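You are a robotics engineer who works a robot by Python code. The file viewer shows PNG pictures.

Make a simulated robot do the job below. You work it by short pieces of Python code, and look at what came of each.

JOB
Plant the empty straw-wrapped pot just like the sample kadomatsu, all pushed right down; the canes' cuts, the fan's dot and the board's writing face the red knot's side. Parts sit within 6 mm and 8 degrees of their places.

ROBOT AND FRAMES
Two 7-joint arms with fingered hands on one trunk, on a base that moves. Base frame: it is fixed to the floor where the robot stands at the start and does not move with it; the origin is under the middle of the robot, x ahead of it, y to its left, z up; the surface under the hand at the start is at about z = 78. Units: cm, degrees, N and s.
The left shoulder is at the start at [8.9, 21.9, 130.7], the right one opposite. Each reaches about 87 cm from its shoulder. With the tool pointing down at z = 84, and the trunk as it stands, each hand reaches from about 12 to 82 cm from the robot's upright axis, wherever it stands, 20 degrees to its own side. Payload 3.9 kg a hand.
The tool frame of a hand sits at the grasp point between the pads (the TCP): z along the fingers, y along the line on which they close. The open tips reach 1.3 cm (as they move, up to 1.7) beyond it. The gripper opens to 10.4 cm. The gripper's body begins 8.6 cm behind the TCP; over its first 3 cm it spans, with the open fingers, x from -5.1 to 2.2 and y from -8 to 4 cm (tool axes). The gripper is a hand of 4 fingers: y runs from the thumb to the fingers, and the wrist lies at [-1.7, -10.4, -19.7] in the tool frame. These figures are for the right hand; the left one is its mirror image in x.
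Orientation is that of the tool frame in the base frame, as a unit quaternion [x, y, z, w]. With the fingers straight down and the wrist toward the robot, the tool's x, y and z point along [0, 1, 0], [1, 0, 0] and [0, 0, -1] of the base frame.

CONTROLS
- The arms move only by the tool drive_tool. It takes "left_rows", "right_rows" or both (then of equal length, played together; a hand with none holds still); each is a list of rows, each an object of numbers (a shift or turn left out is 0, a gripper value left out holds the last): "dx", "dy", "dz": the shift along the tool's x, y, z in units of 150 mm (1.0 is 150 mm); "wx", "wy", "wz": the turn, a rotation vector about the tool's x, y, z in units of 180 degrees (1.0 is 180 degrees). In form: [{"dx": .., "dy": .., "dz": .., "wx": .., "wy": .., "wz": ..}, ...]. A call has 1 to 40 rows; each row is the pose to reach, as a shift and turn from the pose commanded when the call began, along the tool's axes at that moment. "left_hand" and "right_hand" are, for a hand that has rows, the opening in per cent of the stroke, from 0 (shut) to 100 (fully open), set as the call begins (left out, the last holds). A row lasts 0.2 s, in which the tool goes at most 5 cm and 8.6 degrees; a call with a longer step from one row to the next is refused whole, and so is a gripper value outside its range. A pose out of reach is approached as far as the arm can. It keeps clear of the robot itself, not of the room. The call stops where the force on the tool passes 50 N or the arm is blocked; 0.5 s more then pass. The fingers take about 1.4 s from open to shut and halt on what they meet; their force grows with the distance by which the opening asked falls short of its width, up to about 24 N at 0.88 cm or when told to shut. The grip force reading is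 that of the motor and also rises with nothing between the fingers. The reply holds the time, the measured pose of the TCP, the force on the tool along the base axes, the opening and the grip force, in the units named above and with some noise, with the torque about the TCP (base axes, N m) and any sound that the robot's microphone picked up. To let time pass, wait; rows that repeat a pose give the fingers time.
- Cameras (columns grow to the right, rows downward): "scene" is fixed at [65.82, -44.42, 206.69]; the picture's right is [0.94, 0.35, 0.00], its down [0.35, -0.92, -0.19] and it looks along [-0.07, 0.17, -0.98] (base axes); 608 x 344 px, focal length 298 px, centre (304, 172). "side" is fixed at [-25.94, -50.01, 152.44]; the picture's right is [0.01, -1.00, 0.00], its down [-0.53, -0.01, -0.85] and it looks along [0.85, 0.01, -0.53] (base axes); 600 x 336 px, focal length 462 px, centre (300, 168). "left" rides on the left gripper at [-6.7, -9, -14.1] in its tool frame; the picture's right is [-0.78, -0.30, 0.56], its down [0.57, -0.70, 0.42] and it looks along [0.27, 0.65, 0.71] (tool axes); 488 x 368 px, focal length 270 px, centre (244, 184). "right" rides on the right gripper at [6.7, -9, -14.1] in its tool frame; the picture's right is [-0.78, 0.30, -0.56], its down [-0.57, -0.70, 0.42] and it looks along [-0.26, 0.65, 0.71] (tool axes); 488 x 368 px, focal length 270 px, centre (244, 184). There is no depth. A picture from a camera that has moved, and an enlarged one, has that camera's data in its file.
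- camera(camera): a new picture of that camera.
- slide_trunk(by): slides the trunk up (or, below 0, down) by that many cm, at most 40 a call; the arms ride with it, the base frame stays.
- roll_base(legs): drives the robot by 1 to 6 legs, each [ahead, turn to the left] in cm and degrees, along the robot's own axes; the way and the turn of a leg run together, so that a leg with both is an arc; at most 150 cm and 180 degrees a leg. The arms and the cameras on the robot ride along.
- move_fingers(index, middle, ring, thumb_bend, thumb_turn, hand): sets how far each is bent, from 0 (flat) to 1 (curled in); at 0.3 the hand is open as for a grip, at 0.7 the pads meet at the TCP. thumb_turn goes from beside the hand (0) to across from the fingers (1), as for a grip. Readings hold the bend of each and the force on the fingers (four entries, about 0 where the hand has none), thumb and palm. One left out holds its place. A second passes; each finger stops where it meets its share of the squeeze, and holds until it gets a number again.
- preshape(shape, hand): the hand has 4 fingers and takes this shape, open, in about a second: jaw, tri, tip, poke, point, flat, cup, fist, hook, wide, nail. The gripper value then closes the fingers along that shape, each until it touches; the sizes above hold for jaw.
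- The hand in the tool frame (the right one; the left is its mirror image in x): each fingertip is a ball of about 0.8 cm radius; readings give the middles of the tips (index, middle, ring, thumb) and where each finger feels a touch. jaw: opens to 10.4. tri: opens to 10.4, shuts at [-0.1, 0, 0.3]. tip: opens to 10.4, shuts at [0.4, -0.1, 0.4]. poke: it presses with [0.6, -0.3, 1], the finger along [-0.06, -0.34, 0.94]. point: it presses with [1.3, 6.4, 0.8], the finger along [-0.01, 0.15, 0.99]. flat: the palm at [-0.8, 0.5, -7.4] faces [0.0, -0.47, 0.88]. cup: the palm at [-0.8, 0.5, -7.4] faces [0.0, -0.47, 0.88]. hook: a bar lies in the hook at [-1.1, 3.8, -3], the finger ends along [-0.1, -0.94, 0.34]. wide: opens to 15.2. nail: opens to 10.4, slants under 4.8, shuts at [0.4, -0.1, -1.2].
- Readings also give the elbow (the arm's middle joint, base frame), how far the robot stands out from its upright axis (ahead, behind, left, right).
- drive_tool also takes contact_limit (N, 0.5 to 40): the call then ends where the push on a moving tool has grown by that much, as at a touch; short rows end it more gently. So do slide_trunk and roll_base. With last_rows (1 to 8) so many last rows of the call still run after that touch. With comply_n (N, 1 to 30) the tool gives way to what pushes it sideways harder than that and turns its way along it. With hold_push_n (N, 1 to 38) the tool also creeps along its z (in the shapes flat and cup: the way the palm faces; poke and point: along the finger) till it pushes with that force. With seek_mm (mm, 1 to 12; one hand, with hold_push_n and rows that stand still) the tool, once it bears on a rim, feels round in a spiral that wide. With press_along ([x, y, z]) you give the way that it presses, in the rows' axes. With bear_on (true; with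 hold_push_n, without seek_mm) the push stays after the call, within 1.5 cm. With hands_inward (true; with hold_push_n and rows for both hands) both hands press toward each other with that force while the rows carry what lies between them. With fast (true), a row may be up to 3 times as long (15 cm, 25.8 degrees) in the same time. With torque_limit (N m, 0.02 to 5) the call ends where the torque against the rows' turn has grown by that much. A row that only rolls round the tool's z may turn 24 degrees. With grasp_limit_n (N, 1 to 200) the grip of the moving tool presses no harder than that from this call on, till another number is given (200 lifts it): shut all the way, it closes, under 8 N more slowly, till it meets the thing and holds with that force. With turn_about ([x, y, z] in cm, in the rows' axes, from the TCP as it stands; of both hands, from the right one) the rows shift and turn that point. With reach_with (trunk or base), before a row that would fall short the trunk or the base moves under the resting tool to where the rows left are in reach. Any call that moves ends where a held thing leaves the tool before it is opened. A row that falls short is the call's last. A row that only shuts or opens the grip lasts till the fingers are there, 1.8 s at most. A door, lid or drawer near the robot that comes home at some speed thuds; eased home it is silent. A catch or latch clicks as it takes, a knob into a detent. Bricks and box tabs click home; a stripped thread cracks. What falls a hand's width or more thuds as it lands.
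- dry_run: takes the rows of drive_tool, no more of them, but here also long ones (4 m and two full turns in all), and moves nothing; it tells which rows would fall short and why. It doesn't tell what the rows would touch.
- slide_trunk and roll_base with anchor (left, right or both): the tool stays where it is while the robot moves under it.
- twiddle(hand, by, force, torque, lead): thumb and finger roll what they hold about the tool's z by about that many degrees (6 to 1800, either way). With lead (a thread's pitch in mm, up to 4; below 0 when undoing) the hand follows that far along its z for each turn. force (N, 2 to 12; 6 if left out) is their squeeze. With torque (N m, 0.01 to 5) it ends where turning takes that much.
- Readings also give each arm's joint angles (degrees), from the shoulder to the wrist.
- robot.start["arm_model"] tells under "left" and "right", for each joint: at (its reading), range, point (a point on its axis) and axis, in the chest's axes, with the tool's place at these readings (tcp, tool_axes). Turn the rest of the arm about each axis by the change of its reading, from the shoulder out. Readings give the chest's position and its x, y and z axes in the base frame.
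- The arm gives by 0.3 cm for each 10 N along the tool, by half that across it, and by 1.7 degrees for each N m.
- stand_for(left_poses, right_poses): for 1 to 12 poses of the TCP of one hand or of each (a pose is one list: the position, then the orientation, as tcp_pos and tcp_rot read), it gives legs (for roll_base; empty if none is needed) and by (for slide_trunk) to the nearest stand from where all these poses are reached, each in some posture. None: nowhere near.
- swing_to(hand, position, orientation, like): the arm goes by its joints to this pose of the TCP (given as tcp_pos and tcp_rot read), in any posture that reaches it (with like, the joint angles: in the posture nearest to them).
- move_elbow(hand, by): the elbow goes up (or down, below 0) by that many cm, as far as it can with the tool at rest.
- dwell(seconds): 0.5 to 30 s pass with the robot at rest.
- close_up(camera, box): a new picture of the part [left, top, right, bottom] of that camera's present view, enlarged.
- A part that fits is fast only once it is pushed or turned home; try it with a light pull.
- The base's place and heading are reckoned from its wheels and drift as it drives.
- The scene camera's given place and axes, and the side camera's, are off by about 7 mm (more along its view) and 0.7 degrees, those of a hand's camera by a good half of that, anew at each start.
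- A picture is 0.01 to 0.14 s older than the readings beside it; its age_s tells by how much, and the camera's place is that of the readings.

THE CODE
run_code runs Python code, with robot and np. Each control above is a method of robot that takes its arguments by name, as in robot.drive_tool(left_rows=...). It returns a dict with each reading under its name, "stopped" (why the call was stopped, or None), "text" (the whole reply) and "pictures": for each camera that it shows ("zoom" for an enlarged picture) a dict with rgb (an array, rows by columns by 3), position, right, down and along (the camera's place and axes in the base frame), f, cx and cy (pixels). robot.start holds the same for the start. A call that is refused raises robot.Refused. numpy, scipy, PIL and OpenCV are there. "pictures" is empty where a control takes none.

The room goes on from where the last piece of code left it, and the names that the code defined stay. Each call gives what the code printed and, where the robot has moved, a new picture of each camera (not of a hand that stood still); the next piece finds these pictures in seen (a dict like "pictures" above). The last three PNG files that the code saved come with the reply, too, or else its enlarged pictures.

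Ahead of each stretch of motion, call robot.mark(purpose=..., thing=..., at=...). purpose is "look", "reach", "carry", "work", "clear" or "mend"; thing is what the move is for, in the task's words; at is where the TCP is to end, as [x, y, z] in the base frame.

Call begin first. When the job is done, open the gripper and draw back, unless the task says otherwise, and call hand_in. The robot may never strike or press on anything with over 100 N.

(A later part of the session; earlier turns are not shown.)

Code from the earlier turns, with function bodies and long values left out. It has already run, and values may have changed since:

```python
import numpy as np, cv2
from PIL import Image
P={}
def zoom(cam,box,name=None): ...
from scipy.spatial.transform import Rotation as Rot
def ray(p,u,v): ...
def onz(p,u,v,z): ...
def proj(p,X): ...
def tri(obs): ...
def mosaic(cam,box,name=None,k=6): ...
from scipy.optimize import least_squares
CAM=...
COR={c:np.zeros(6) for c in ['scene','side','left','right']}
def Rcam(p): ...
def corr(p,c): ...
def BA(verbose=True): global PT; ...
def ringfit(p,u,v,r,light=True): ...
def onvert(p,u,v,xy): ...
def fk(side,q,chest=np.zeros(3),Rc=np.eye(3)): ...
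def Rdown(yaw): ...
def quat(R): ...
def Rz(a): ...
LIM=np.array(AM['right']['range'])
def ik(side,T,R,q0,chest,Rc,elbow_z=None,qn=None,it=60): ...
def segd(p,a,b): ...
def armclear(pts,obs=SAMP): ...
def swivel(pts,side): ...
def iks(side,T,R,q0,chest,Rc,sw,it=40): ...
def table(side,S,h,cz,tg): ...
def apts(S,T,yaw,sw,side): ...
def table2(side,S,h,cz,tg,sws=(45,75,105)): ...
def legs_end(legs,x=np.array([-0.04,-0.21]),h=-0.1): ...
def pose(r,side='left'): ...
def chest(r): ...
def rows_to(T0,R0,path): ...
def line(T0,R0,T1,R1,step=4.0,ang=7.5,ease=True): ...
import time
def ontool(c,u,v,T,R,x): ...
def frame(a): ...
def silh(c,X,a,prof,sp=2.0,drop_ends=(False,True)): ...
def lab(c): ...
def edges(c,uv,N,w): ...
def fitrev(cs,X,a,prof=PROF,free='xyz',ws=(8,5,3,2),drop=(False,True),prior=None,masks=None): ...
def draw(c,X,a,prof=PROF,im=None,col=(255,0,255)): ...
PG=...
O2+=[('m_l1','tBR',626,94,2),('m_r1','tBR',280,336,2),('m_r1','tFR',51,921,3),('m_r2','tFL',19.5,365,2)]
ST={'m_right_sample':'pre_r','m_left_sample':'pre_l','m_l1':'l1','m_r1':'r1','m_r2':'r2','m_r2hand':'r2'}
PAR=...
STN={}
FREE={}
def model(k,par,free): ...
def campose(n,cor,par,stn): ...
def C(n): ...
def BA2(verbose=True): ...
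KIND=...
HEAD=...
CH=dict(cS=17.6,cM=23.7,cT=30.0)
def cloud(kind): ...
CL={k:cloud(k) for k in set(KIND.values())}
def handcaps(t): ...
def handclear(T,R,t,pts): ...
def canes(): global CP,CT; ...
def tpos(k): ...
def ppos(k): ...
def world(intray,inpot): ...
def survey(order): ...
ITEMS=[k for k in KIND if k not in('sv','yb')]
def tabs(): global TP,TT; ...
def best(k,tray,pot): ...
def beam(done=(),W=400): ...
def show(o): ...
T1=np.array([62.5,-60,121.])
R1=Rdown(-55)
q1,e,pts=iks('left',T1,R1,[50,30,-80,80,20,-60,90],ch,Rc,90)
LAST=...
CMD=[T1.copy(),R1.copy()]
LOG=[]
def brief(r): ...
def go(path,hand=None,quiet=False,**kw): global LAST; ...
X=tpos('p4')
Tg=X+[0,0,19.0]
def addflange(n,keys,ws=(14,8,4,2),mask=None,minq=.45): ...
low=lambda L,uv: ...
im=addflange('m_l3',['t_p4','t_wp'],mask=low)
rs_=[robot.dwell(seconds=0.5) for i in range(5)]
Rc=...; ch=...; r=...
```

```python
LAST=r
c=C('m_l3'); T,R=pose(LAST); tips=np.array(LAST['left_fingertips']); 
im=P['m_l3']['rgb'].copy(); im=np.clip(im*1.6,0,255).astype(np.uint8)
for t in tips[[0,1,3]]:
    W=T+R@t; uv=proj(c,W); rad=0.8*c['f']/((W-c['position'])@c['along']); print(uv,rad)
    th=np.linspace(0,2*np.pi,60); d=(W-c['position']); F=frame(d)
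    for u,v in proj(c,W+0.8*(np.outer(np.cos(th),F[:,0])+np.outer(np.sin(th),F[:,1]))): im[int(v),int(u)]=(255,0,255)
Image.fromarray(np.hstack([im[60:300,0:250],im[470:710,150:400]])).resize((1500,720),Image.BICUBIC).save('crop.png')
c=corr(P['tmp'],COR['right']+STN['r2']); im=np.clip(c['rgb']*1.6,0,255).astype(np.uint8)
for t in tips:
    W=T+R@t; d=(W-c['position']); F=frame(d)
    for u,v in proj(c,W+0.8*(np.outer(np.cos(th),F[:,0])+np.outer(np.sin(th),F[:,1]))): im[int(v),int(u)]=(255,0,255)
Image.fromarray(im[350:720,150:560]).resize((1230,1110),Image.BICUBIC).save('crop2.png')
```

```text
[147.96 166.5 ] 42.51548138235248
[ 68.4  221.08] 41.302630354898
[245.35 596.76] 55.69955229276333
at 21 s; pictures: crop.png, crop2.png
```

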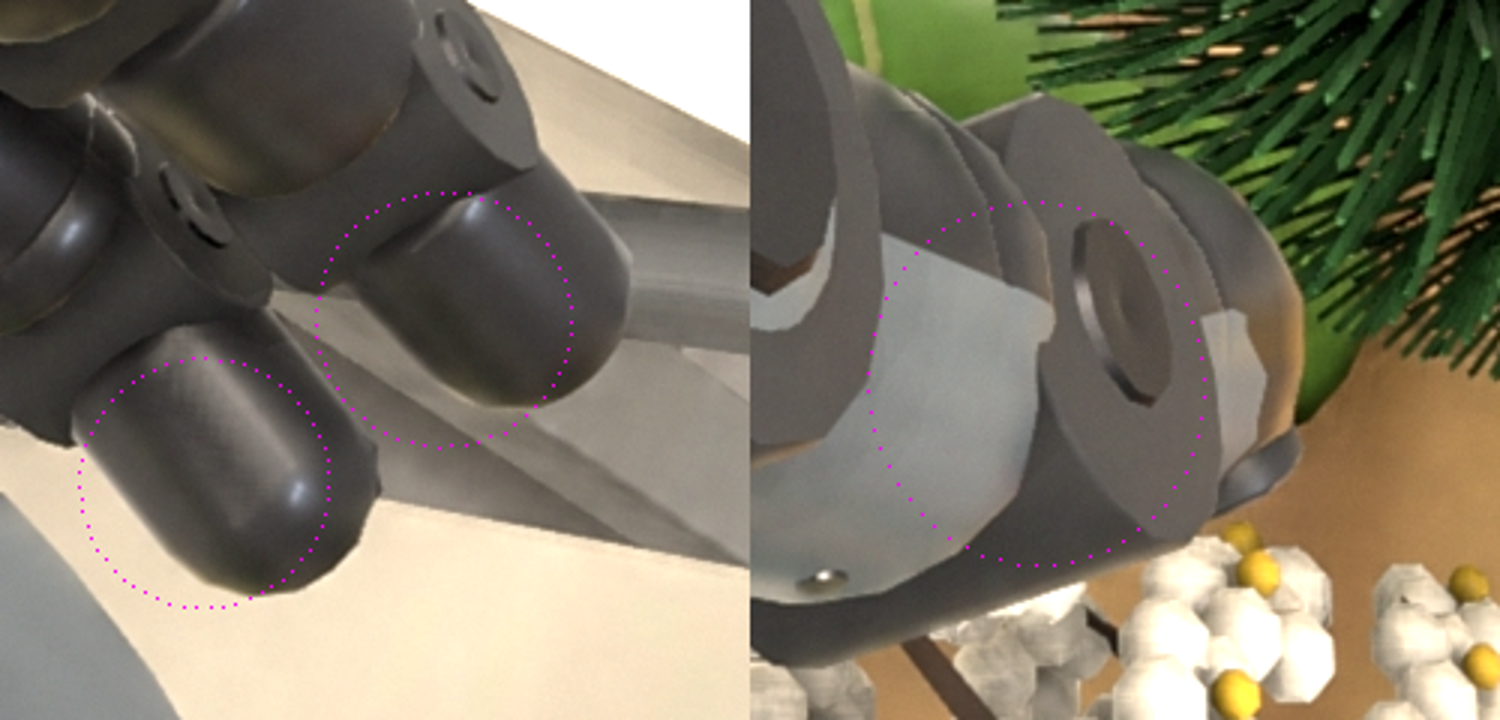

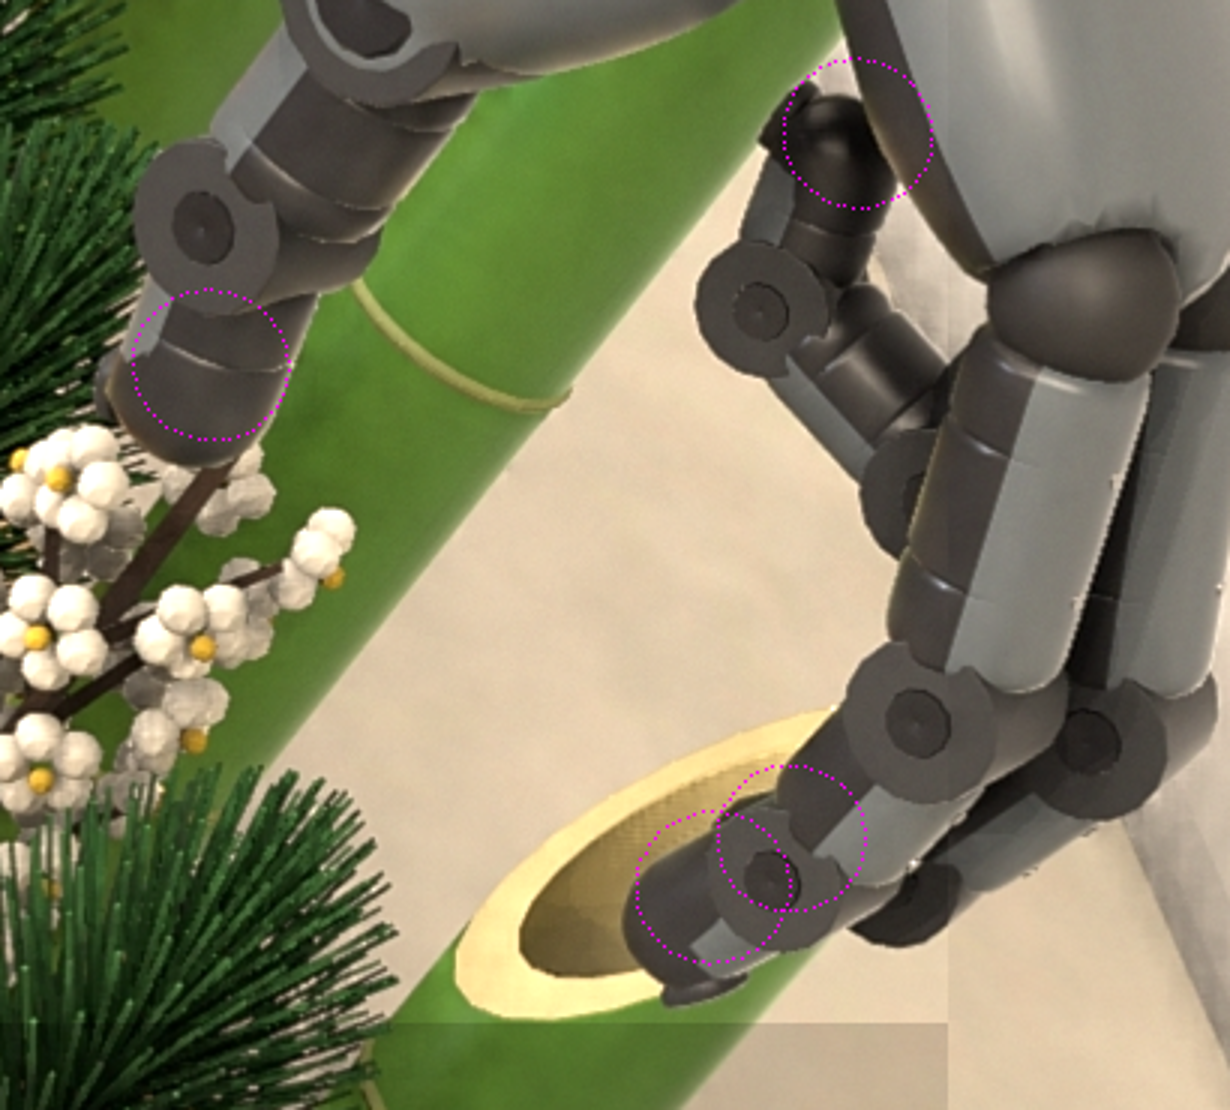

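```python
FIX={'x_i3':T+R@tips[0],'x_m3':T+R@tips[1],'x_r3':T+R@tips[2],'x_t3':T+R@tips[3]}
P['m_r3']=P['tmp'];CAM['m_r3']='right';ST['m_r3']='r2'
O2+=[('m_l3','x_i3',171,156,4),('m_l3','x_m3',88,220,4),('m_l3','x_t3',279,580,8),
     ('m_r3','x_i3',150+694/3,350+920/3,4),('m_r3','x_t3',150+194/3,350+383/3,3),('m_r3','x_r3',150+845/3,350+148/3,4)]
_model=model
def model(k,par,free):
    return FIX[k] if k in FIX else _model(k,par,free)
def BA2(verbose=True):
    for n,k,u,v,s in O2:
        if not(k in FIX or k[:2]=='t_' or (k[:2] in('s_','e_') and k[2:] in PG)) and k not in FREE:
            FREE[k]=tri([(C(a),uu,vv) for a,kk,uu,vv,_ in O2 if kk==k])[0]
        if n in ST and ST[n] not in STN: STN[ST[n]]=np.zeros(6)
    ds_=[COR,PAR,STN,FREE]; keys=[(i,k,len(d[k])) for i,d in enumerate(ds_) for k in d]
    def un(x):
        out=[{},{},{},{}];j=0
        for i,k,l in keys: out[i][k]=x[j:j+l];j+=l
        return out
    names=sorted(set(o[0] for o in O2)); pts=sorted(set(o[1] for o in O2))
    by={n:[o for o in O2 if o[0]==n] for n in names}
    def res(x):
        cor,par,stn,free=un(x); X={k:model(k,par,free) for k in pts}; r=[]
        for n in names:
            c=campose(n,cor,par,stn); oo=by[n]
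            sg=np.array([np.hypot(o[4],0.02*c['f']/np.linalg.norm(X[o[1]]-c['position']) if o[1][0]!='e' else 0) for o in oo])
            r.append(((proj(c,[X[o[1]] for o in oo])-np.array([o[2:4] for o in oo]))/sg[:,None]).ravel())
        r=np.concatenate(r); r=r/(1+(r/2.5)**2)**.25
        pr=[cor[c]/(np.array([.5,.5,.9,.5,.5,.5])*(2 if c in('scene','side') else .6)) for c in cor]
        pr+=[v/np.array([.08,.08,.08,.1,.1,.1]) for v in stn.values()]+[par['pre']/[1,1,1]]
        pr+=[(par['tray'][4:]-[6.5,6])/.01,(par['pot'][1:3]-5.6)/.01]
        return np.concatenate([r]+pr)
    s=least_squares(res,np.concatenate([ds_[i][k] for i,k,l in keys]))
    for d,o in zip(ds_,un(s.x)): d.update(o)
    cov=np.linalg.inv(s.jac.T@s.jac); sd=un(np.sqrt(np.diag(cov)))
    if verbose:
        print('cost',s.cost,len(s.fun)); print(COR); print(PAR); print('sd',sd[1]); print(STN)
        for n in names:
            e=np.array([proj(C(n),model(o[1],PAR,FREE))-o[2:4] for o in by[n]]); print(n,len(e),np.sqrt((e**2).mean()).round(2),end='; ')
        print()
BA2(); canes(); print(tpos('p4'))
for o in O2[-6:]: print(o,proj(C(o[0]),FIX[o[1]])-o[2:4])
```

```text
cost 36.55362759190972 317
{'scene': array([ 1.83, -0.92, -0.49, -0.53, -0.43, -1.72]), 'side': array([ 0.53, -0.6 ,  0.26, -0.2 , -1.01, -0.3 ]), 'left': array([-0.15,  0.07, -0.35, -0.01,  0.06,  0.04]), 'right': array([ 0.55,  0.13, -0.06, -0.1 , -0.02, -0.01])}
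{'pre': array([0.72, 0.06, 1.14]), 'tray': array([ 54.91, -29.48,  82.86,  -9.49,   6.5 ,   6.  ]), 'samp': array([ 62.23, -15.04,  80.68]), 'emp': array([67.44, 26.11, 10.36]), 'pot': array([86.53,  5.6 ,  5.6 , 11.41, 17.41])}
sd {'pre': array([0.17, 0.14, 0.15]), 'tray': array([0.13, 0.08, 0.09, 0.17, 0.01, 0.01]), 'samp': array([0.16, 0.09, 0.18]), 'emp': array([0.28, 0.12, 0.18]), 'pot': array([0.1 , 0.01, 0.01, 0.02, 0.03])}
{'r2': array([ 0.04,  0.02,  0.04, -0.09,  0.09, -0.04]), 'r1': array([ 0.02, -0.04,  0.01,  0.05,  0.04,  0.05]), 'pre_r': array([-0.02,  0.03, -0.05,  0.03, -0.12, -0.01]), 'pre_l': array([-0.01, -0.05,  0.04,  0.07, -0.04,  0.01]), 'l1': array([-0.01,  0.  ,  0.01, -0.01, -0.02,  0.  ]), 'l3': array([ 0.01,  0.01, -0.04, -0.01,  0.05, -0.03]), 'l2': array([ 0.  ,  0.04, -0.01, -0.06,  0.01,  0.02])}
m_l1 1 0.24; m_l2 2 0.24; m_l3 5 4.35; m_left_sample 10 1.31; m_r1 3 0.66; m_r2 15 0.39; m_r3 3 2.18; m_right_sample 15 1.5; m_scene_pots 29 0.66; m_scene_tray 7 1.16; m_side_sample 15 0.78; m_side_tray 17 0.28; 
cS [ 69.96 -59.46  82.86] [ 19.79 -27.08   0.  ] [79.13 25.75 86.53] [11.44 -2.45 86.53]
cM [ 73.89 -35.81  82.86] [19.76 -3.11  0.  ] [78.19 30.59 86.53] [11.38  2.48 86.53]
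cT [ 71.85 -47.6   82.86] [ 19.69 -15.07   0.  ] [83.06 28.96 86.53] [15.88  0.   86.53]
[ 62.79 -61.2   82.86]
('m_l3', 'x_i3', 171, 156, 4) [-3.12  5.08]
('m_l3', 'x_m3', 88, 220, 4) [ 0.45 -5.06]
('m_l3', 'x_t3', 279, 580, 8) [-10.52   4.02]
('m_r3', 'x_i3', 381.33333333333337, 656.6666666666667, 4) [ 0.09 -4.52]
('m_r3', 'x_t3', 214.66666666666669, 477.6666666666667, 3) [0.49 0.72]
('m_r3', 'x_r3', 431.6666666666667, 399.3333333333333, 4) [-1.22  2.4 ]
at 21 s; pictures: none, as the robot has not moved
```

```python
def go(path,hand=None,quiet=False,**kw):
    global LAST
    T0,R0=pose(LAST)
    rows=rows_to(T0,R0,path) if len(path) else [{}]
    if hand is not None: kw['left_hand']=float(hand)
    q0=LAST['left_joint angles']
    r=robot.drive_tool(left_rows=rows,**kw); LOG.append((q0,chest(LAST),[(T0,R0)]+[(a.copy(),b.copy()) for a,b in path],r['left_joint angles'])); LAST=r
    if not quiet: brief(r)
    return r
X=tpos('p4')
r=go(line(*pose(LAST),X+[0,0,12.0],Rdown(-55),step=1.0),contact_limit=5)
if r['stopped'] is None:
    r=go([],hand=0,grasp_limit_n=10); print(r['text'])
q=mosaic('right',[130,120,270,245],'tmp',k=6)
```

```text
t24.4 stop: None | tcp [ 62.56 -61.29  95.  ] yaw -55.3 z [-0.01 -0.   -1.  ] F [0.1, -0.4, -0.4] M [-0.02, -0.01, 0.01] gap 6.17 grip 0.1 [0.1, 0.1, 0.0, 0.1, 0.0, 0.1]
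    q [59.4, 19.2, -97.4, 82.1, 19.0, -49.4, 85.0] elbow [64.99, -20.39, 128.13] sw 80 clear 5.6 chest z 142.5
     ["left joints allow a turn about the tool's z of: [90.0, -70.0]"]
t25.7 stop: None | tcp [ 62.58 -61.29  95.03] yaw -55.3 z [-0.01 -0.   -1.  ] F [-0.2, -0.2, 0.2] M [-0.01, -0.02, 0.04] gap 4.04 grip 9.0 [0.7, 0.6, 0.0, 0.0, 1.2, 0.1]
    q [59.4, 19.2, -97.3, 82.1, 19.0, -49.4, 85.0] elbow [64.85, -20.27, 128.68] sw 80 clear 5.6 chest z 142.5
     ["left joints allow a turn about the tool's z of: [90.0, -70.0]"]
time: 25.7
left_tcp_pos: [62.58, -61.29, 95.03]
left_tcp_rot: [0.954, 0.298, -0.003, 0.001]
left_wrist_force: [-0.2, -0.2, 0.2]
left_mean force: [0.08, -0.28, -0.06]
left_wrist_torque: [-0.01, -0.02, 0.04]
left_finger_gap: 4.04
left_finger_force: 9.0
left_shape: tri
left_bend: [0.56, 0.56, 0.95, 0.52, 1.0]
left_finger forces: [0.7, 0.6, 0.0, 0.0, 1.2, 0.1]
left_fingertips: [[-0.93, 2.49, 0.46], [1.15, 2.62, 0.32], [3.06, -0.69, -5.47], [-0.01, -3.35, 0.23]]
left_touch: [[-0.65, 1.85, 0.54], [0.92, 1.88, 0.35], -, [0.04, -2.54, 0.26]]
left_joint angles: [59.4, 19.2, -97.3, 82.1, 19.0, -49.4, 85.0]
left_elbow: [64.85, -20.27, 128.68]
right_tcp_pos: [43.89, -87.98, 117.99]
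right_tcp_rot: [0.332, 0.918, 0.201, 0.077]
right_wrist_force: [0.3, -0.7, 0.0]
right_mean force: [0.24, 0.13, -0.05]
right_wrist_torque: [-0.02, 0.02, -0.01]
right_finger_gap: 10.37
right_finger_force: 0.1
right_shape: jaw
right_bend: [0.3, 0.3, 0.3, 0.3, 0.98]
right_finger forces: [0.0, 0.0, 0.0, 0.0, 0.0, 0.0]
right_fingertips: [[1.25, 5.88, 0.29], [-1.18, 5.98, 0.48], [-3.47, 6.04, -0.02], [-0.04, -6.03, 0.07]]
right_joint angles: [25.4, 77.1, -39.1, 53.7, -30.2, 92.4, 68.0]
right_elbow: [12.8, -75.48, 136.81]
left joints allow a turn about the tool's z of: [90.0, -70.0]
trunk travel left (down, up): [-87.7, 6.3]
robot x, y, heading: [23.32, -24.22, -30.3]
stands out: [59.0, 24.0, 31.9, 69.7]
chest position: [23.39, -24.6, 142.47]
chest axes: [[0.8628, -0.5056, -0.0001], [0.5056, 0.8628, 0.0002], [0.0, -0.0002, 1.0]]
at 26 s; pictures: scene, left, side, tmp.png
```

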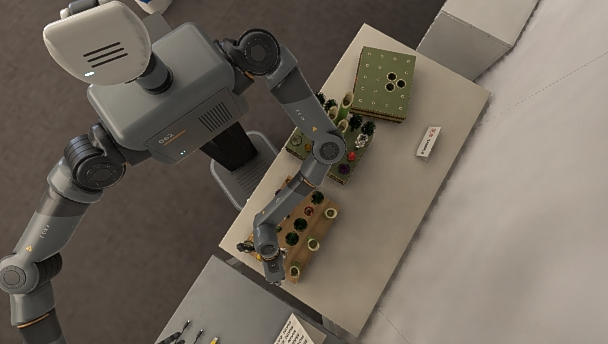

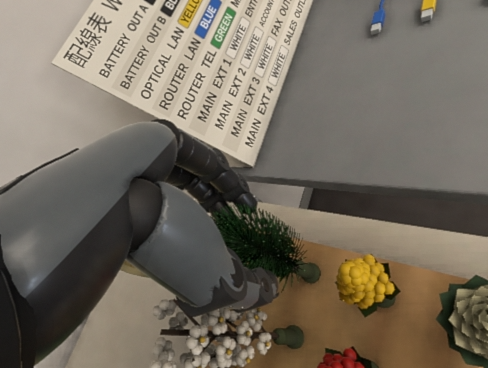

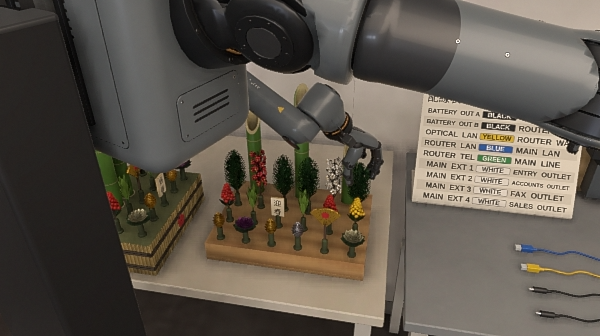

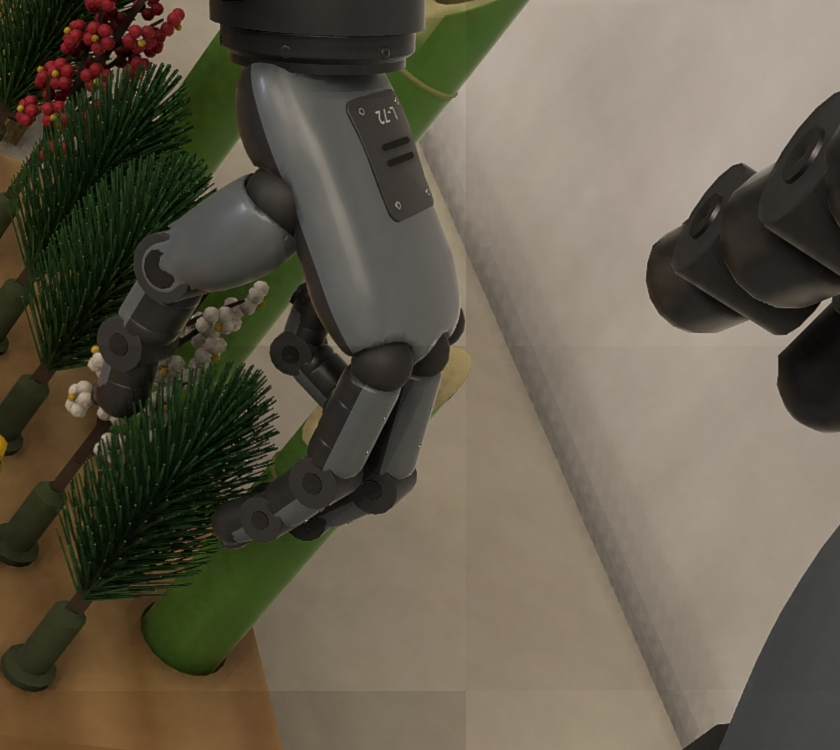

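```python
def cmdpose(side='left',n=10):
    rng=np.random.default_rng(1); A=[];B=[]
    tips=np.array(LAST[side+'_fingertips'])
    for i in range(n):
        d=rng.uniform(-1,1,3); d*=rng.uniform(60,150)/np.linalg.norm(d)
        if i%2: d=-dprev+rng.uniform(-3,3,3)
        dprev=d
        o=robot.dry_run(**{side+'_rows':[dict(dx=float(d[0]/15),dy=float(d[1]/15),dz=float(d[2]/15))]})
        B+=o[side+' fingertips at the last pose, as now bent (base frame)']; A+=list(tips+d)
    A=np.array(A);B=np.array(B); R=Rot.align_vectors(B-B.mean(0),A-A.mean(0))[0].as_matrix()
    T=B.mean(0)-R@A.mean(0)
    return T,R,np.abs(A@R.T+T-B).max()
t0=time.time(); Tc,Rc_,e=cmdpose(); print(Tc,np.degrees(Rot.from_matrix(Rdown(-55).T@Rc_).as_rotvec()),e,time.time()-t0)
print(pose(LAST)[0],np.degrees(Rot.from_matrix(Rdown(-55).T@pose(LAST)[1]).as_rotvec()))
r=robot.dwell(seconds=0.5); LAST=r; brief(r); print(r['left_fingertips'],r['left_touch'])
```

```text
[ 62.49 -61.25  94.91] [ 0.14 -0.07  0.17] 0.1410069672174501 8.959883689880371
[ 62.58 -61.29  95.03] [-0.01 -0.36  0.31]
t26.2 stop: None | tcp [ 62.59 -61.29  95.02] yaw -55.3 z [-0. -0. -1.] F [-1.3, 0.8, 1.1] M [0.0, -0.03, 0.01] gap 3.73 grip 9.7 [3.9, 6.1, 0.0, 0.0, 9.9, 0.0]
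    q [59.4, 19.2, -97.4, 82.1, 18.9, -49.4, 85.0] elbow [64.85, -20.27, 128.68] sw 80 clear 5.6 chest z 142.5
[[-0.93, 2.49, 0.46], [1.15, 2.62, 0.32], [2.99, -0.67, -5.9], [-0.03, -3.15, 0.27]] [[-0.74, 1.96, 0.41], [1.01, 1.99, 0.44], None, [0.09, -2.5, 0.26]]
at 26 s; pictures: scene, side
```

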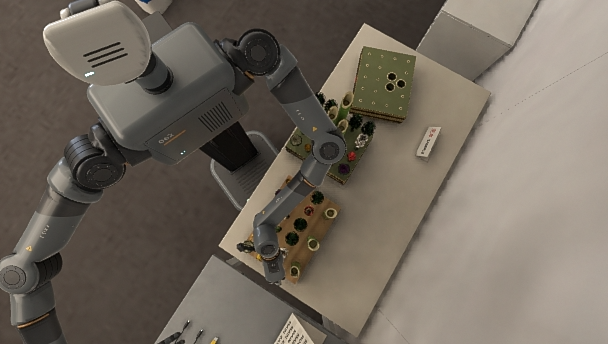

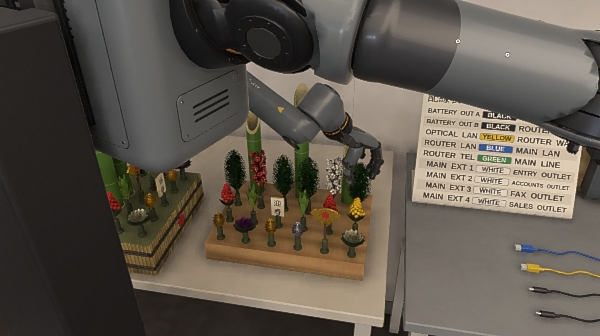

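```python
CMD=[Tc,Rc_]
def go(path,hand=None,quiet=False,**kw):
    global LAST
    T0,R0=CMD
    rows=rows_to(T0,R0,path) if len(path) else [{}]
    if hand is not None: kw['left_hand']=float(hand)
    q0=LAST['left_joint angles']; c0=chest(LAST)
    r=robot.drive_tool(left_rows=rows,**kw); LOG.append((q0,c0,[(T0,R0)]+[(a.copy(),b.copy()) for a,b in path],r['left_joint angles'])); LAST=r
    if r['stopped'] is None and not any(k in kw for k in('hold_push_n','comply_n')) and 'short' not in r['text']:
        if len(path): CMD[:]=[path[-1][0].copy(),path[-1][1].copy()]
    else:
        a,b,e=cmdpose(n=4); CMD[:]=[a,b]; print('    cmd',a,e.round(2))
    if not quiet: brief(r)
    return r
robot.mark(purpose='carry',thing='pine sprig',at=(ppos('p4')+[0,0,12.2]).tolist())
r=go(line(*CMD,CMD[0]+[0,0,8],CMD[1],step=1.0),contact_limit=20)
print(r['left_fingertips'],r.get('left_touch'))
q=mosaic('right',[130,120,270,245],'a_r',k=6)
q=mosaic('side',[325,120,395,225],'a_s',k=6)
q=mosaic('left',[250,215,340,310],'a_l',k=6)
```

```text
t29.9 stop: None | tcp [ 62.69 -61.2  102.94] yaw -55.3 z [-0.01 -0.   -1.  ] F [0.7, -0.8, -0.9] M [0.0, 0.0, 0.02] gap 3.7 grip 10.3 [3.8, 6.7, 0.0, 0.1, 10.3, 0.1]
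    q [65.5, 25.7, -92.8, 95.5, 26.1, -57.3, 82.0] elbow [67.46, -19.26, 132.44] sw 82 clear 9.5 chest z 142.3
     ["left joints allow a turn about the tool's z of: [40.0, -90.0]"]
[[-0.93, 2.49, 0.46], [1.18, 2.49, 0.42], [2.91, -0.51, -6.39], [-0.03, -3.15, 0.27]] [[-0.65, 1.87, 0.41], [0.98, 2.05, 0.47], None, [0.08, -2.47, 0.33]]
at 30 s; pictures: scene, left, side, a_r.png, a_s.png, a_l.png
```

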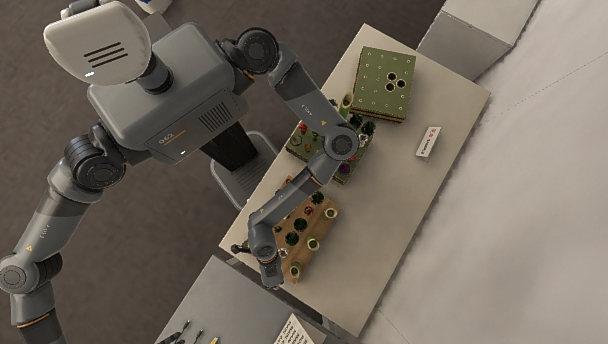

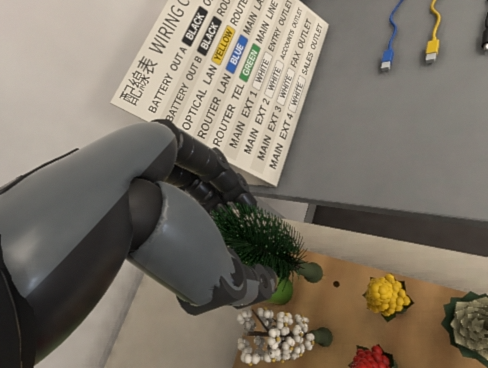

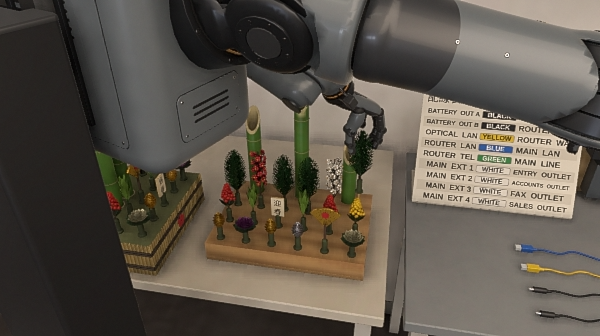

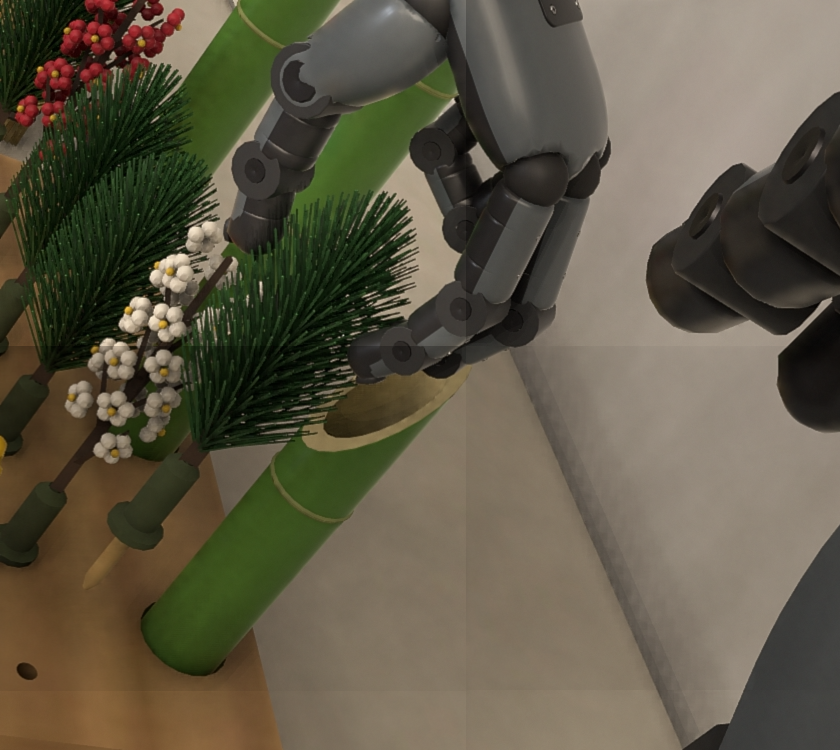

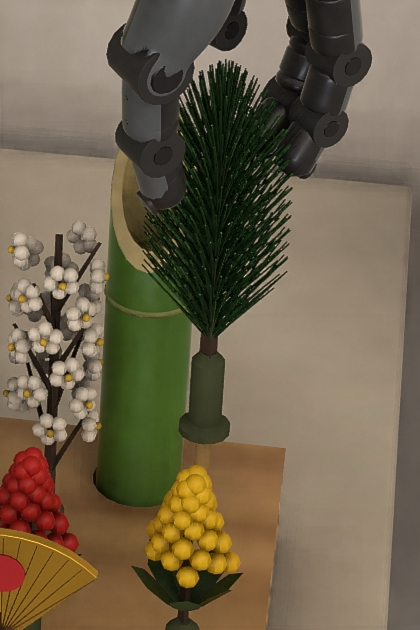

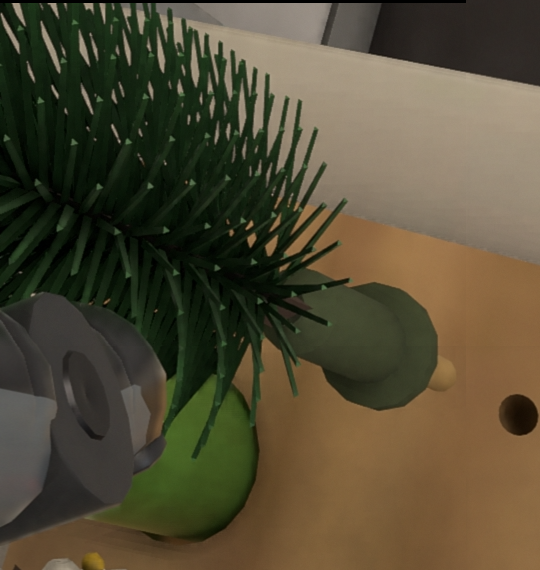

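```python
def cc(p,cam,st=None): return corr(p,COR[cam]+(STN[st] if st else 0))
cr=cc(P['a_r'],'right','r2');cs_=cc(P['a_s'],'side');cl=cc(P['a_l'],'left')
T,R=pose(LAST); X0=tpos('p4')+[0,0,8]
for c in(cr,cs_,cl):
    X,a,qq=fitrev([c],X0,[0,0,1],free='xy',ws=(20,12,8,4,2)); print(X,qq)
X,a,qq=fitrev([cr,cs_,cl],X0,[0,0,1],free='xyzt',ws=(20,12,8,4,2,2)); print(X,np.degrees(a[:2]),qq)
print('tool',R.T@(X-T),R.T@a)
o,d=ray(cr,84,589); 
s=least_squares(lambda v: proj(cr,X-a*v[0])-[84.5,589],[3]); print('pin',s.x,s.fun)
print('holes',onz(cr,27,671.5,82.86),onz(cl,518.5,414.5,82.86),tpos('p4'))
PINP=[(0.05,-s.x[0]),(.26,-s.x[0]+.7),(.26,0)]
ims=[]
for c in(cr,cs_,cl):
    im=draw(c,X,a); im=draw(c,X,a,PINP,im=im,col=(0,255,255)); u,v=proj(c,X).astype(int); im=np.pad(im,((120,120),(120,120),(0,0)))
    ims.append(cv2.resize(im[v:v+240,u+20:u+220],None,fx=2.5,fy=2.5,interpolation=cv2.INTER_CUBIC))
Image.fromarray(np.hstack(ims)).save('crop.png')
```

```text
[ 62.57 -61.12  90.86] [0.9826086956521739]
[ 62.59 -61.1   90.86] [1.0]
[ 62.53 -61.    90.86] [0.7793427230046949]
[ 62.56 -61.02  90.74] [3.03 0.15] [0.5537190082644629, 0.10526315789473684, 0.8018433179723502]
tool [ 0.07 -0.23 12.19] [ 0.04  0.03 -1.  ]
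pin [3.18] [-3.65 -3.18]
holes [ 62.77 -61.2   82.86] [ 62.7  -61.16  82.86] [ 62.79 -61.2   82.86]
at 30 s; pictures: crop.png
```

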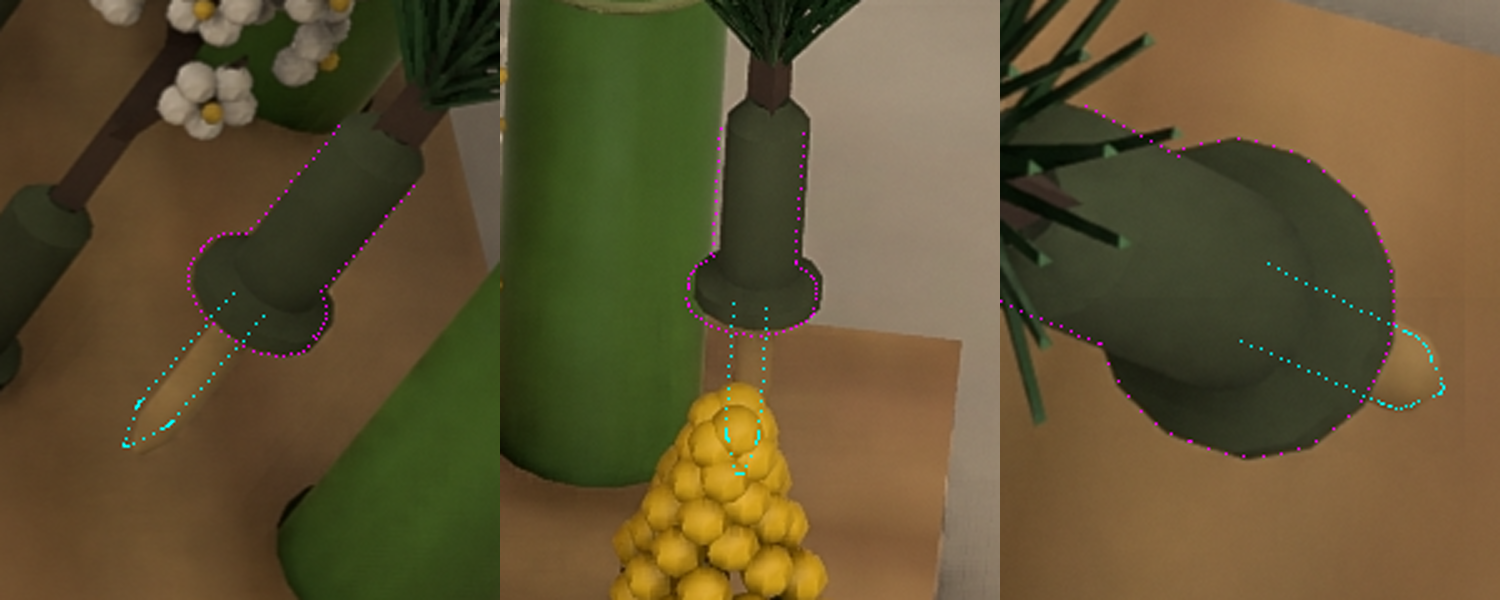

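```python
def gcenter(r):
    t=np.array(r['left_fingertips'])[[0,1,3]]
    A=2*(t[1:,:2]-t[0,:2]); b=(t[1:,:2]**2).sum(1)-(t[0,:2]**2).sum(); c=np.linalg.solve(A,b)
    return np.array([c[0],c[1],t[:,2].mean()]),np.linalg.norm(t[0,:2]-c)
print(gcenter(LAST))
X,a,qq=fitrev([cr,cs_],X0,[0,0,1],free='xyzt',ws=(20,12,8,4,2,2)); print(X,np.degrees(a[:2]),qq,'tool',R.T@(X-T),(R.T@a).round(3), 'at tcp',R.T@(X+a*12-T))
s=least_squares(lambda v: proj(cr,X-a*v[0])-[84.5,589],[3]); print('pin',s.x,s.fun)
def simarm(q0,ch,Rc,path,sub=2):
    q=np.array(q0,float); out=[]
    for T_,R_ in path:
        q,e,pts=ik('left',T_,R_,q,ch,Rc,it=8); out.append((q.copy(),e,pts))
    return out
for q0,(ch,Rc),path,q1 in LOG:
    o=simarm(q0,ch,Rc,path); print(o[-1][0].round(1),q1)
```

```text
(array([ 0.12, -0.23,  0.38]), np.float64(2.920658395734895))
[ 62.56 -61.12  90.86] [0.94 0.53] [0.9829059829059829, 1.0] tool [ 0.02 -0.14 12.08] [ 0.01  0.   -1.  ] at tcp [ 0.17 -0.12  0.08]
pin [3.31] [-0. -0.]
[ 65.5  24.6 -94.1  93.8  25.3 -56.6  83.3] [65.2, 24.5, -94.1, 93.6, 25.0, -56.7, 83.3]
[ 59.8  19.4 -97.5  82.3  19.2 -49.7  85.3] [59.4, 19.2, -97.4, 82.1, 19.0, -49.4, 85.0]
[ 59.4  19.2 -97.4  82.   18.9 -49.2  85. ] [59.4, 19.2, -97.3, 82.1, 19.0, -49.4, 85.0]
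[ 65.8  25.3 -93.2  95.2  26.2 -57.5  82.4] [65.5, 25.7, -92.8, 95.5, 26.1, -57.3, 82.0]
at 30 s; pictures: none, as the robot has not moved
```

```python
from scipy.special import comb
from scipy.spatial import cKDTree
PIN=3.3
TRAY=[k for k in KIND if k!='p4']; POT=[]
def samplecloud():
    s=PAR['samp'];e=PAR['emp'];o=[]
    for k in ITEMS:
        loc=Rz(-e[2])@(ppos(k)-[e[0],e[1],0]); o.append(np.array([s[0],s[1],0])+Rz(s[2])@loc+CL[KIND[k]]@Rz(s[2]).T)
    return np.vstack(o)
SC=samplecloud()
def tree(): return cKDTree(np.vstack([world(TRAY,POT),SC]))
def spheres(caps,ds=1.2):
    Pp=[];Rr=[]
    for a,b,r in caps:
        n=max(2,int(np.linalg.norm(b-a)/ds)+1); s=np.linspace(0,1,n)[:,None]; Pp.append(a+s*(b-a)); Rr.append(np.full(n,r) if np.isscalar(r) else np.linspace(r[0],r[1],n))
    return np.vstack(Pp),np.concatenate(Rr)
def heldcaps(k,gz):
    kind=KIND[k]; A=lambda z:np.array([0,0,gz-z],float)
    if kind in CH: return [(A(-PINC+1),A(CH[kind]-2),1.9)]
    rr={'fan':3.3,'board':1.6}.get(kind) or max(h[0] for h in HEAD[kind]); top=CL[kind][:,2].max()
    return [(A(-PIN),A(0),.3),(A(0),A(3.5),1.0),(A(min(4+rr*.8,top-1)),A(max(top-rr,min(4+rr*.8,top-1)+.01)),rr)]
PINC=4.5
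def armsph(pts):
    return spheres([(pts[1],pts[3],(6,6.5)),(pts[3],pts[4],(7.3,5.5)),(pts[4],pts[5],(5.2,4.6))],ds=2.5)
def bez(cp,n=200):
    cp=np.array(cp,float);m=len(cp)-1;s=np.linspace(0,1,n)[:,None]
    return sum(comb(m,i)*s**i*(1-s)**(m-i)*cp[i] for i in range(m+1))
def mkpath(cp,R0,R1,v=4.4,w=7.0,v0=1.5,v1=0.8,acc=1.1,pre=None,post=None):
    Q=bez(cp)
    if pre is not None: Q=np.vstack([np.linspace(pre,Q[0],30)[:-1],Q])
    if post is not None: Q=np.vstack([Q,np.linspace(Q[-1],post,30)[1:]])
    hs=np.r_[0,np.cumsum(np.linalg.norm(np.diff(Q[:,:2],axis=0),axis=1))]
    if hs[-1]<3: hs=np.r_[0,np.cumsum(np.linalg.norm(np.diff(Q,axis=0),axis=1))]
    hs/=hs[-1]; f=hs*.6+.4*hs*hs*(3-2*hs)
    wv=Rot.from_matrix(R0.T@R1).as_rotvec(); ang=np.degrees(np.linalg.norm(wv))
    L=np.r_[0,np.cumsum(np.maximum(np.linalg.norm(np.diff(Q,axis=0),axis=1),np.abs(np.diff(f))*ang*v/w))]
    sp_=np.minimum(v,np.minimum(np.sqrt(v0**2+2*acc*L),np.sqrt(v1**2+2*acc*.7*(L[-1]-L))))
    tt=np.r_[0,np.cumsum(np.diff(L)/(.5*(sp_[1:]+sp_[:-1])))]; n=int(np.ceil(tt[-1])); ts=np.arange(1,n+1)/n*tt[-1]
    return [(np.array([np.interp(t,tt,Q[:,i]) for i in range(3)]),R0@Rot.from_rotvec(wv*np.interp(t,tt,f)).as_matrix()) for t in ts]
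def check(path,t,held=None,q0=None,ch=None,tr=None,full=False,sim=True):
    tr=tr or tree(); c0,Rc=chest(LAST); c0=c0 if ch is None else ch
    hp,hr=spheres(handcaps(t)+(heldcaps(*held) if held else []))
    hc=np.array([(tr.query(T_+hp@R_.T)[0]-hr).min() for T_,R_ in path])
    if not sim: return hc
    o=simarm(LAST['left_joint angles'] if q0 is None else q0,c0,Rc,path)
    ac=np.array([(lambda s:(tr.query(s[0])[0]-s[1]).min())(armsph(p)) for q,e,p in o])
    Q=np.array([q for q,e,p in o]); mg=np.minimum(Q-LIM[:,0],LIM[:,1]-Q)
    if full:
        for i,(T_,R_) in enumerate(path): print(i,T_.round(1),'hand %.1f arm %.1f sw %.0f err %.1f'%(hc[i],ac[i],swivel(o[i][2],'left'),o[i][1]),Q[i].round())
    return dict(n=len(path),hand=hc,arm=ac,mg=mg.min(0),err=max(e for q,e,p in o),q=Q[-1],sw=swivel(o[-1][2],'left'))
A=CMD[0]; B=ppos('p4')+[0,0,12.1+PIN+3]
cp=[A,A+[0,0,22],[66,-52,136],[86,-25,126],[92,5,122],B+[0,0,14],B]
path=mkpath(cp,CMD[1],Rdown(15)); o=check(path,2.9,('p4',12.1),full=True)
```

```text
0 [ 62.5 -61.2 104.9] hand 1.6 arm 14.2 sw 83 err 0.0 [ 67.  27. -92.  98.  28. -59.  81.]
1 [ 62.6 -61.  107.9] hand 2.7 arm 16.0 sw 84 err 0.0 [ 69.  29. -90. 102.  31. -62.  81.]
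2 [ 62.9 -60.4 111.9] hand 2.6 arm 18.8 sw 85 err 0.0 [ 72.  32. -87. 107.  35. -65.  80.]
3 [ 63.5 -59.1 115.9] hand 2.6 arm 21.8 sw 86 err 0.0 [ 75.  36. -84. 112.  40. -68.  79.]
4 [ 64.6 -57.1 119.5] hand 5.4 arm 22.8 sw 87 err 0.0 [ 76.  42. -80. 118.  44. -71.  78.]
5 [ 66.1 -54.3 122.4] hand 6.1 arm 22.8 sw 88 err 0.0 [ 77.  48. -77. 123.  48. -73.  77.]
6 [ 67.8 -50.9 124.4] hand 3.1 arm 22.5 sw 90 err 0.0 [ 77.  56. -75. 128.  51. -74.  77.]
7 [ 69.7 -47.3 125.7] hand 2.1 arm 22.4 sw 91 err 0.0 [ 75.  63. -72. 132.  53. -74.  77.]
8 [ 71.6 -43.5 126.5] hand 2.2 arm 22.5 sw 93 err 0.0 [ 74.  71. -70. 136.  55. -73.  77.]
9 [ 73.4 -39.7 126.9] hand 5.9 arm 23.3 sw 95 err 0.0 [ 71.  80. -69. 139.  56. -71.  77.]
10 [ 75.2 -35.8 126.9] hand 4.9 arm 24.5 sw 98 err 0.0 [ 69.  88. -67. 142.  58. -69.  76.]
11 [ 76.9 -31.8 126.8] hand 6.0 arm 25.6 sw 101 err 0.0 [ 66.  96. -67. 144.  58. -65.  76.]
12 [ 78.6 -27.9 126.5] hand 8.9 arm 26.6 sw 104 err 0.7 [ 64. 104. -67. 144.  59. -61.  76.]
13 [ 80.1 -23.9 126. ] hand 12.5 arm 27.2 sw 108 err 1.0 [ 62. 111. -68. 144.  59. -57.  76.]
14 [ 81.5 -19.9 125.4] hand 15.6 arm 27.0 sw 111 err 0.2 [ 60. 117. -70. 144.  59. -52.  76.]
15 [ 82.8 -15.9 124.7] hand 12.8 arm 26.4 sw 114 err 0.0 [ 58. 122. -72. 143.  58. -48.  76.]
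16 [ 84.  -11.8 123.9] hand 10.7 arm 25.3 sw 117 err 0.0 [ 56. 126. -75. 141.  57. -44.  76.]
17 [ 85.   -7.7 123. ] hand 9.7 arm 24.1 sw 120 err 0.0 [ 54. 129. -78. 138.  56. -40.  77.]
18 [ 85.9  -3.7 122. ] hand 9.9 arm 22.8 sw 122 err 0.0 [ 53. 131. -81. 135.  55. -36.  77.]
19 [ 86.7   0.4 120.8] hand 9.7 arm 21.7 sw 125 err 0.0 [ 51. 132. -85. 132.  54. -33.  78.]
20 [ 87.2   4.4 119.4] hand 10.2 arm 20.8 sw 127 err 0.0 [ 50. 132. -89. 127.  52. -29.  79.]
21 [ 87.5   8.4 117.8] hand 11.7 arm 20.0 sw 130 err 0.0 [ 49. 132. -93. 123.  49. -25.  82.]
22 [ 87.5  12.1 115.7] hand 13.7 arm 19.4 sw 133 err 0.0 [ 49. 130. -98. 118.  44. -20.  86.]
23 [ 87.2  15.2 113.1] hand 15.3 arm 18.6 sw 135 err 0.0 [  52.  127. -106.  112.   35.  -16.   94.]
24 [ 86.9  17.1 110.4] hand 15.0 arm 17.6 sw 136 err 0.0 [  59.  124. -118.  106.   23.  -12.  105.]
25 [ 86.7  17.9 107.9] hand 14.0 arm 16.6 sw 137 err 0.0 [  69.  122. -131.  101.   10.  -10.  117.]
26 [ 86.6  18.2 106.1] hand 13.3 arm 15.8 sw 137 err 0.0 [  81.  120. -144.   96.   -1.   -9.  127.]
27 [ 86.6  18.2 104.9] hand 12.9 arm 16.0 sw 136 err 5.1 [  85.  118. -147.   92.  -14.   -7.  141.]
at 30 s; pictures: none, as the robot has not moved
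```

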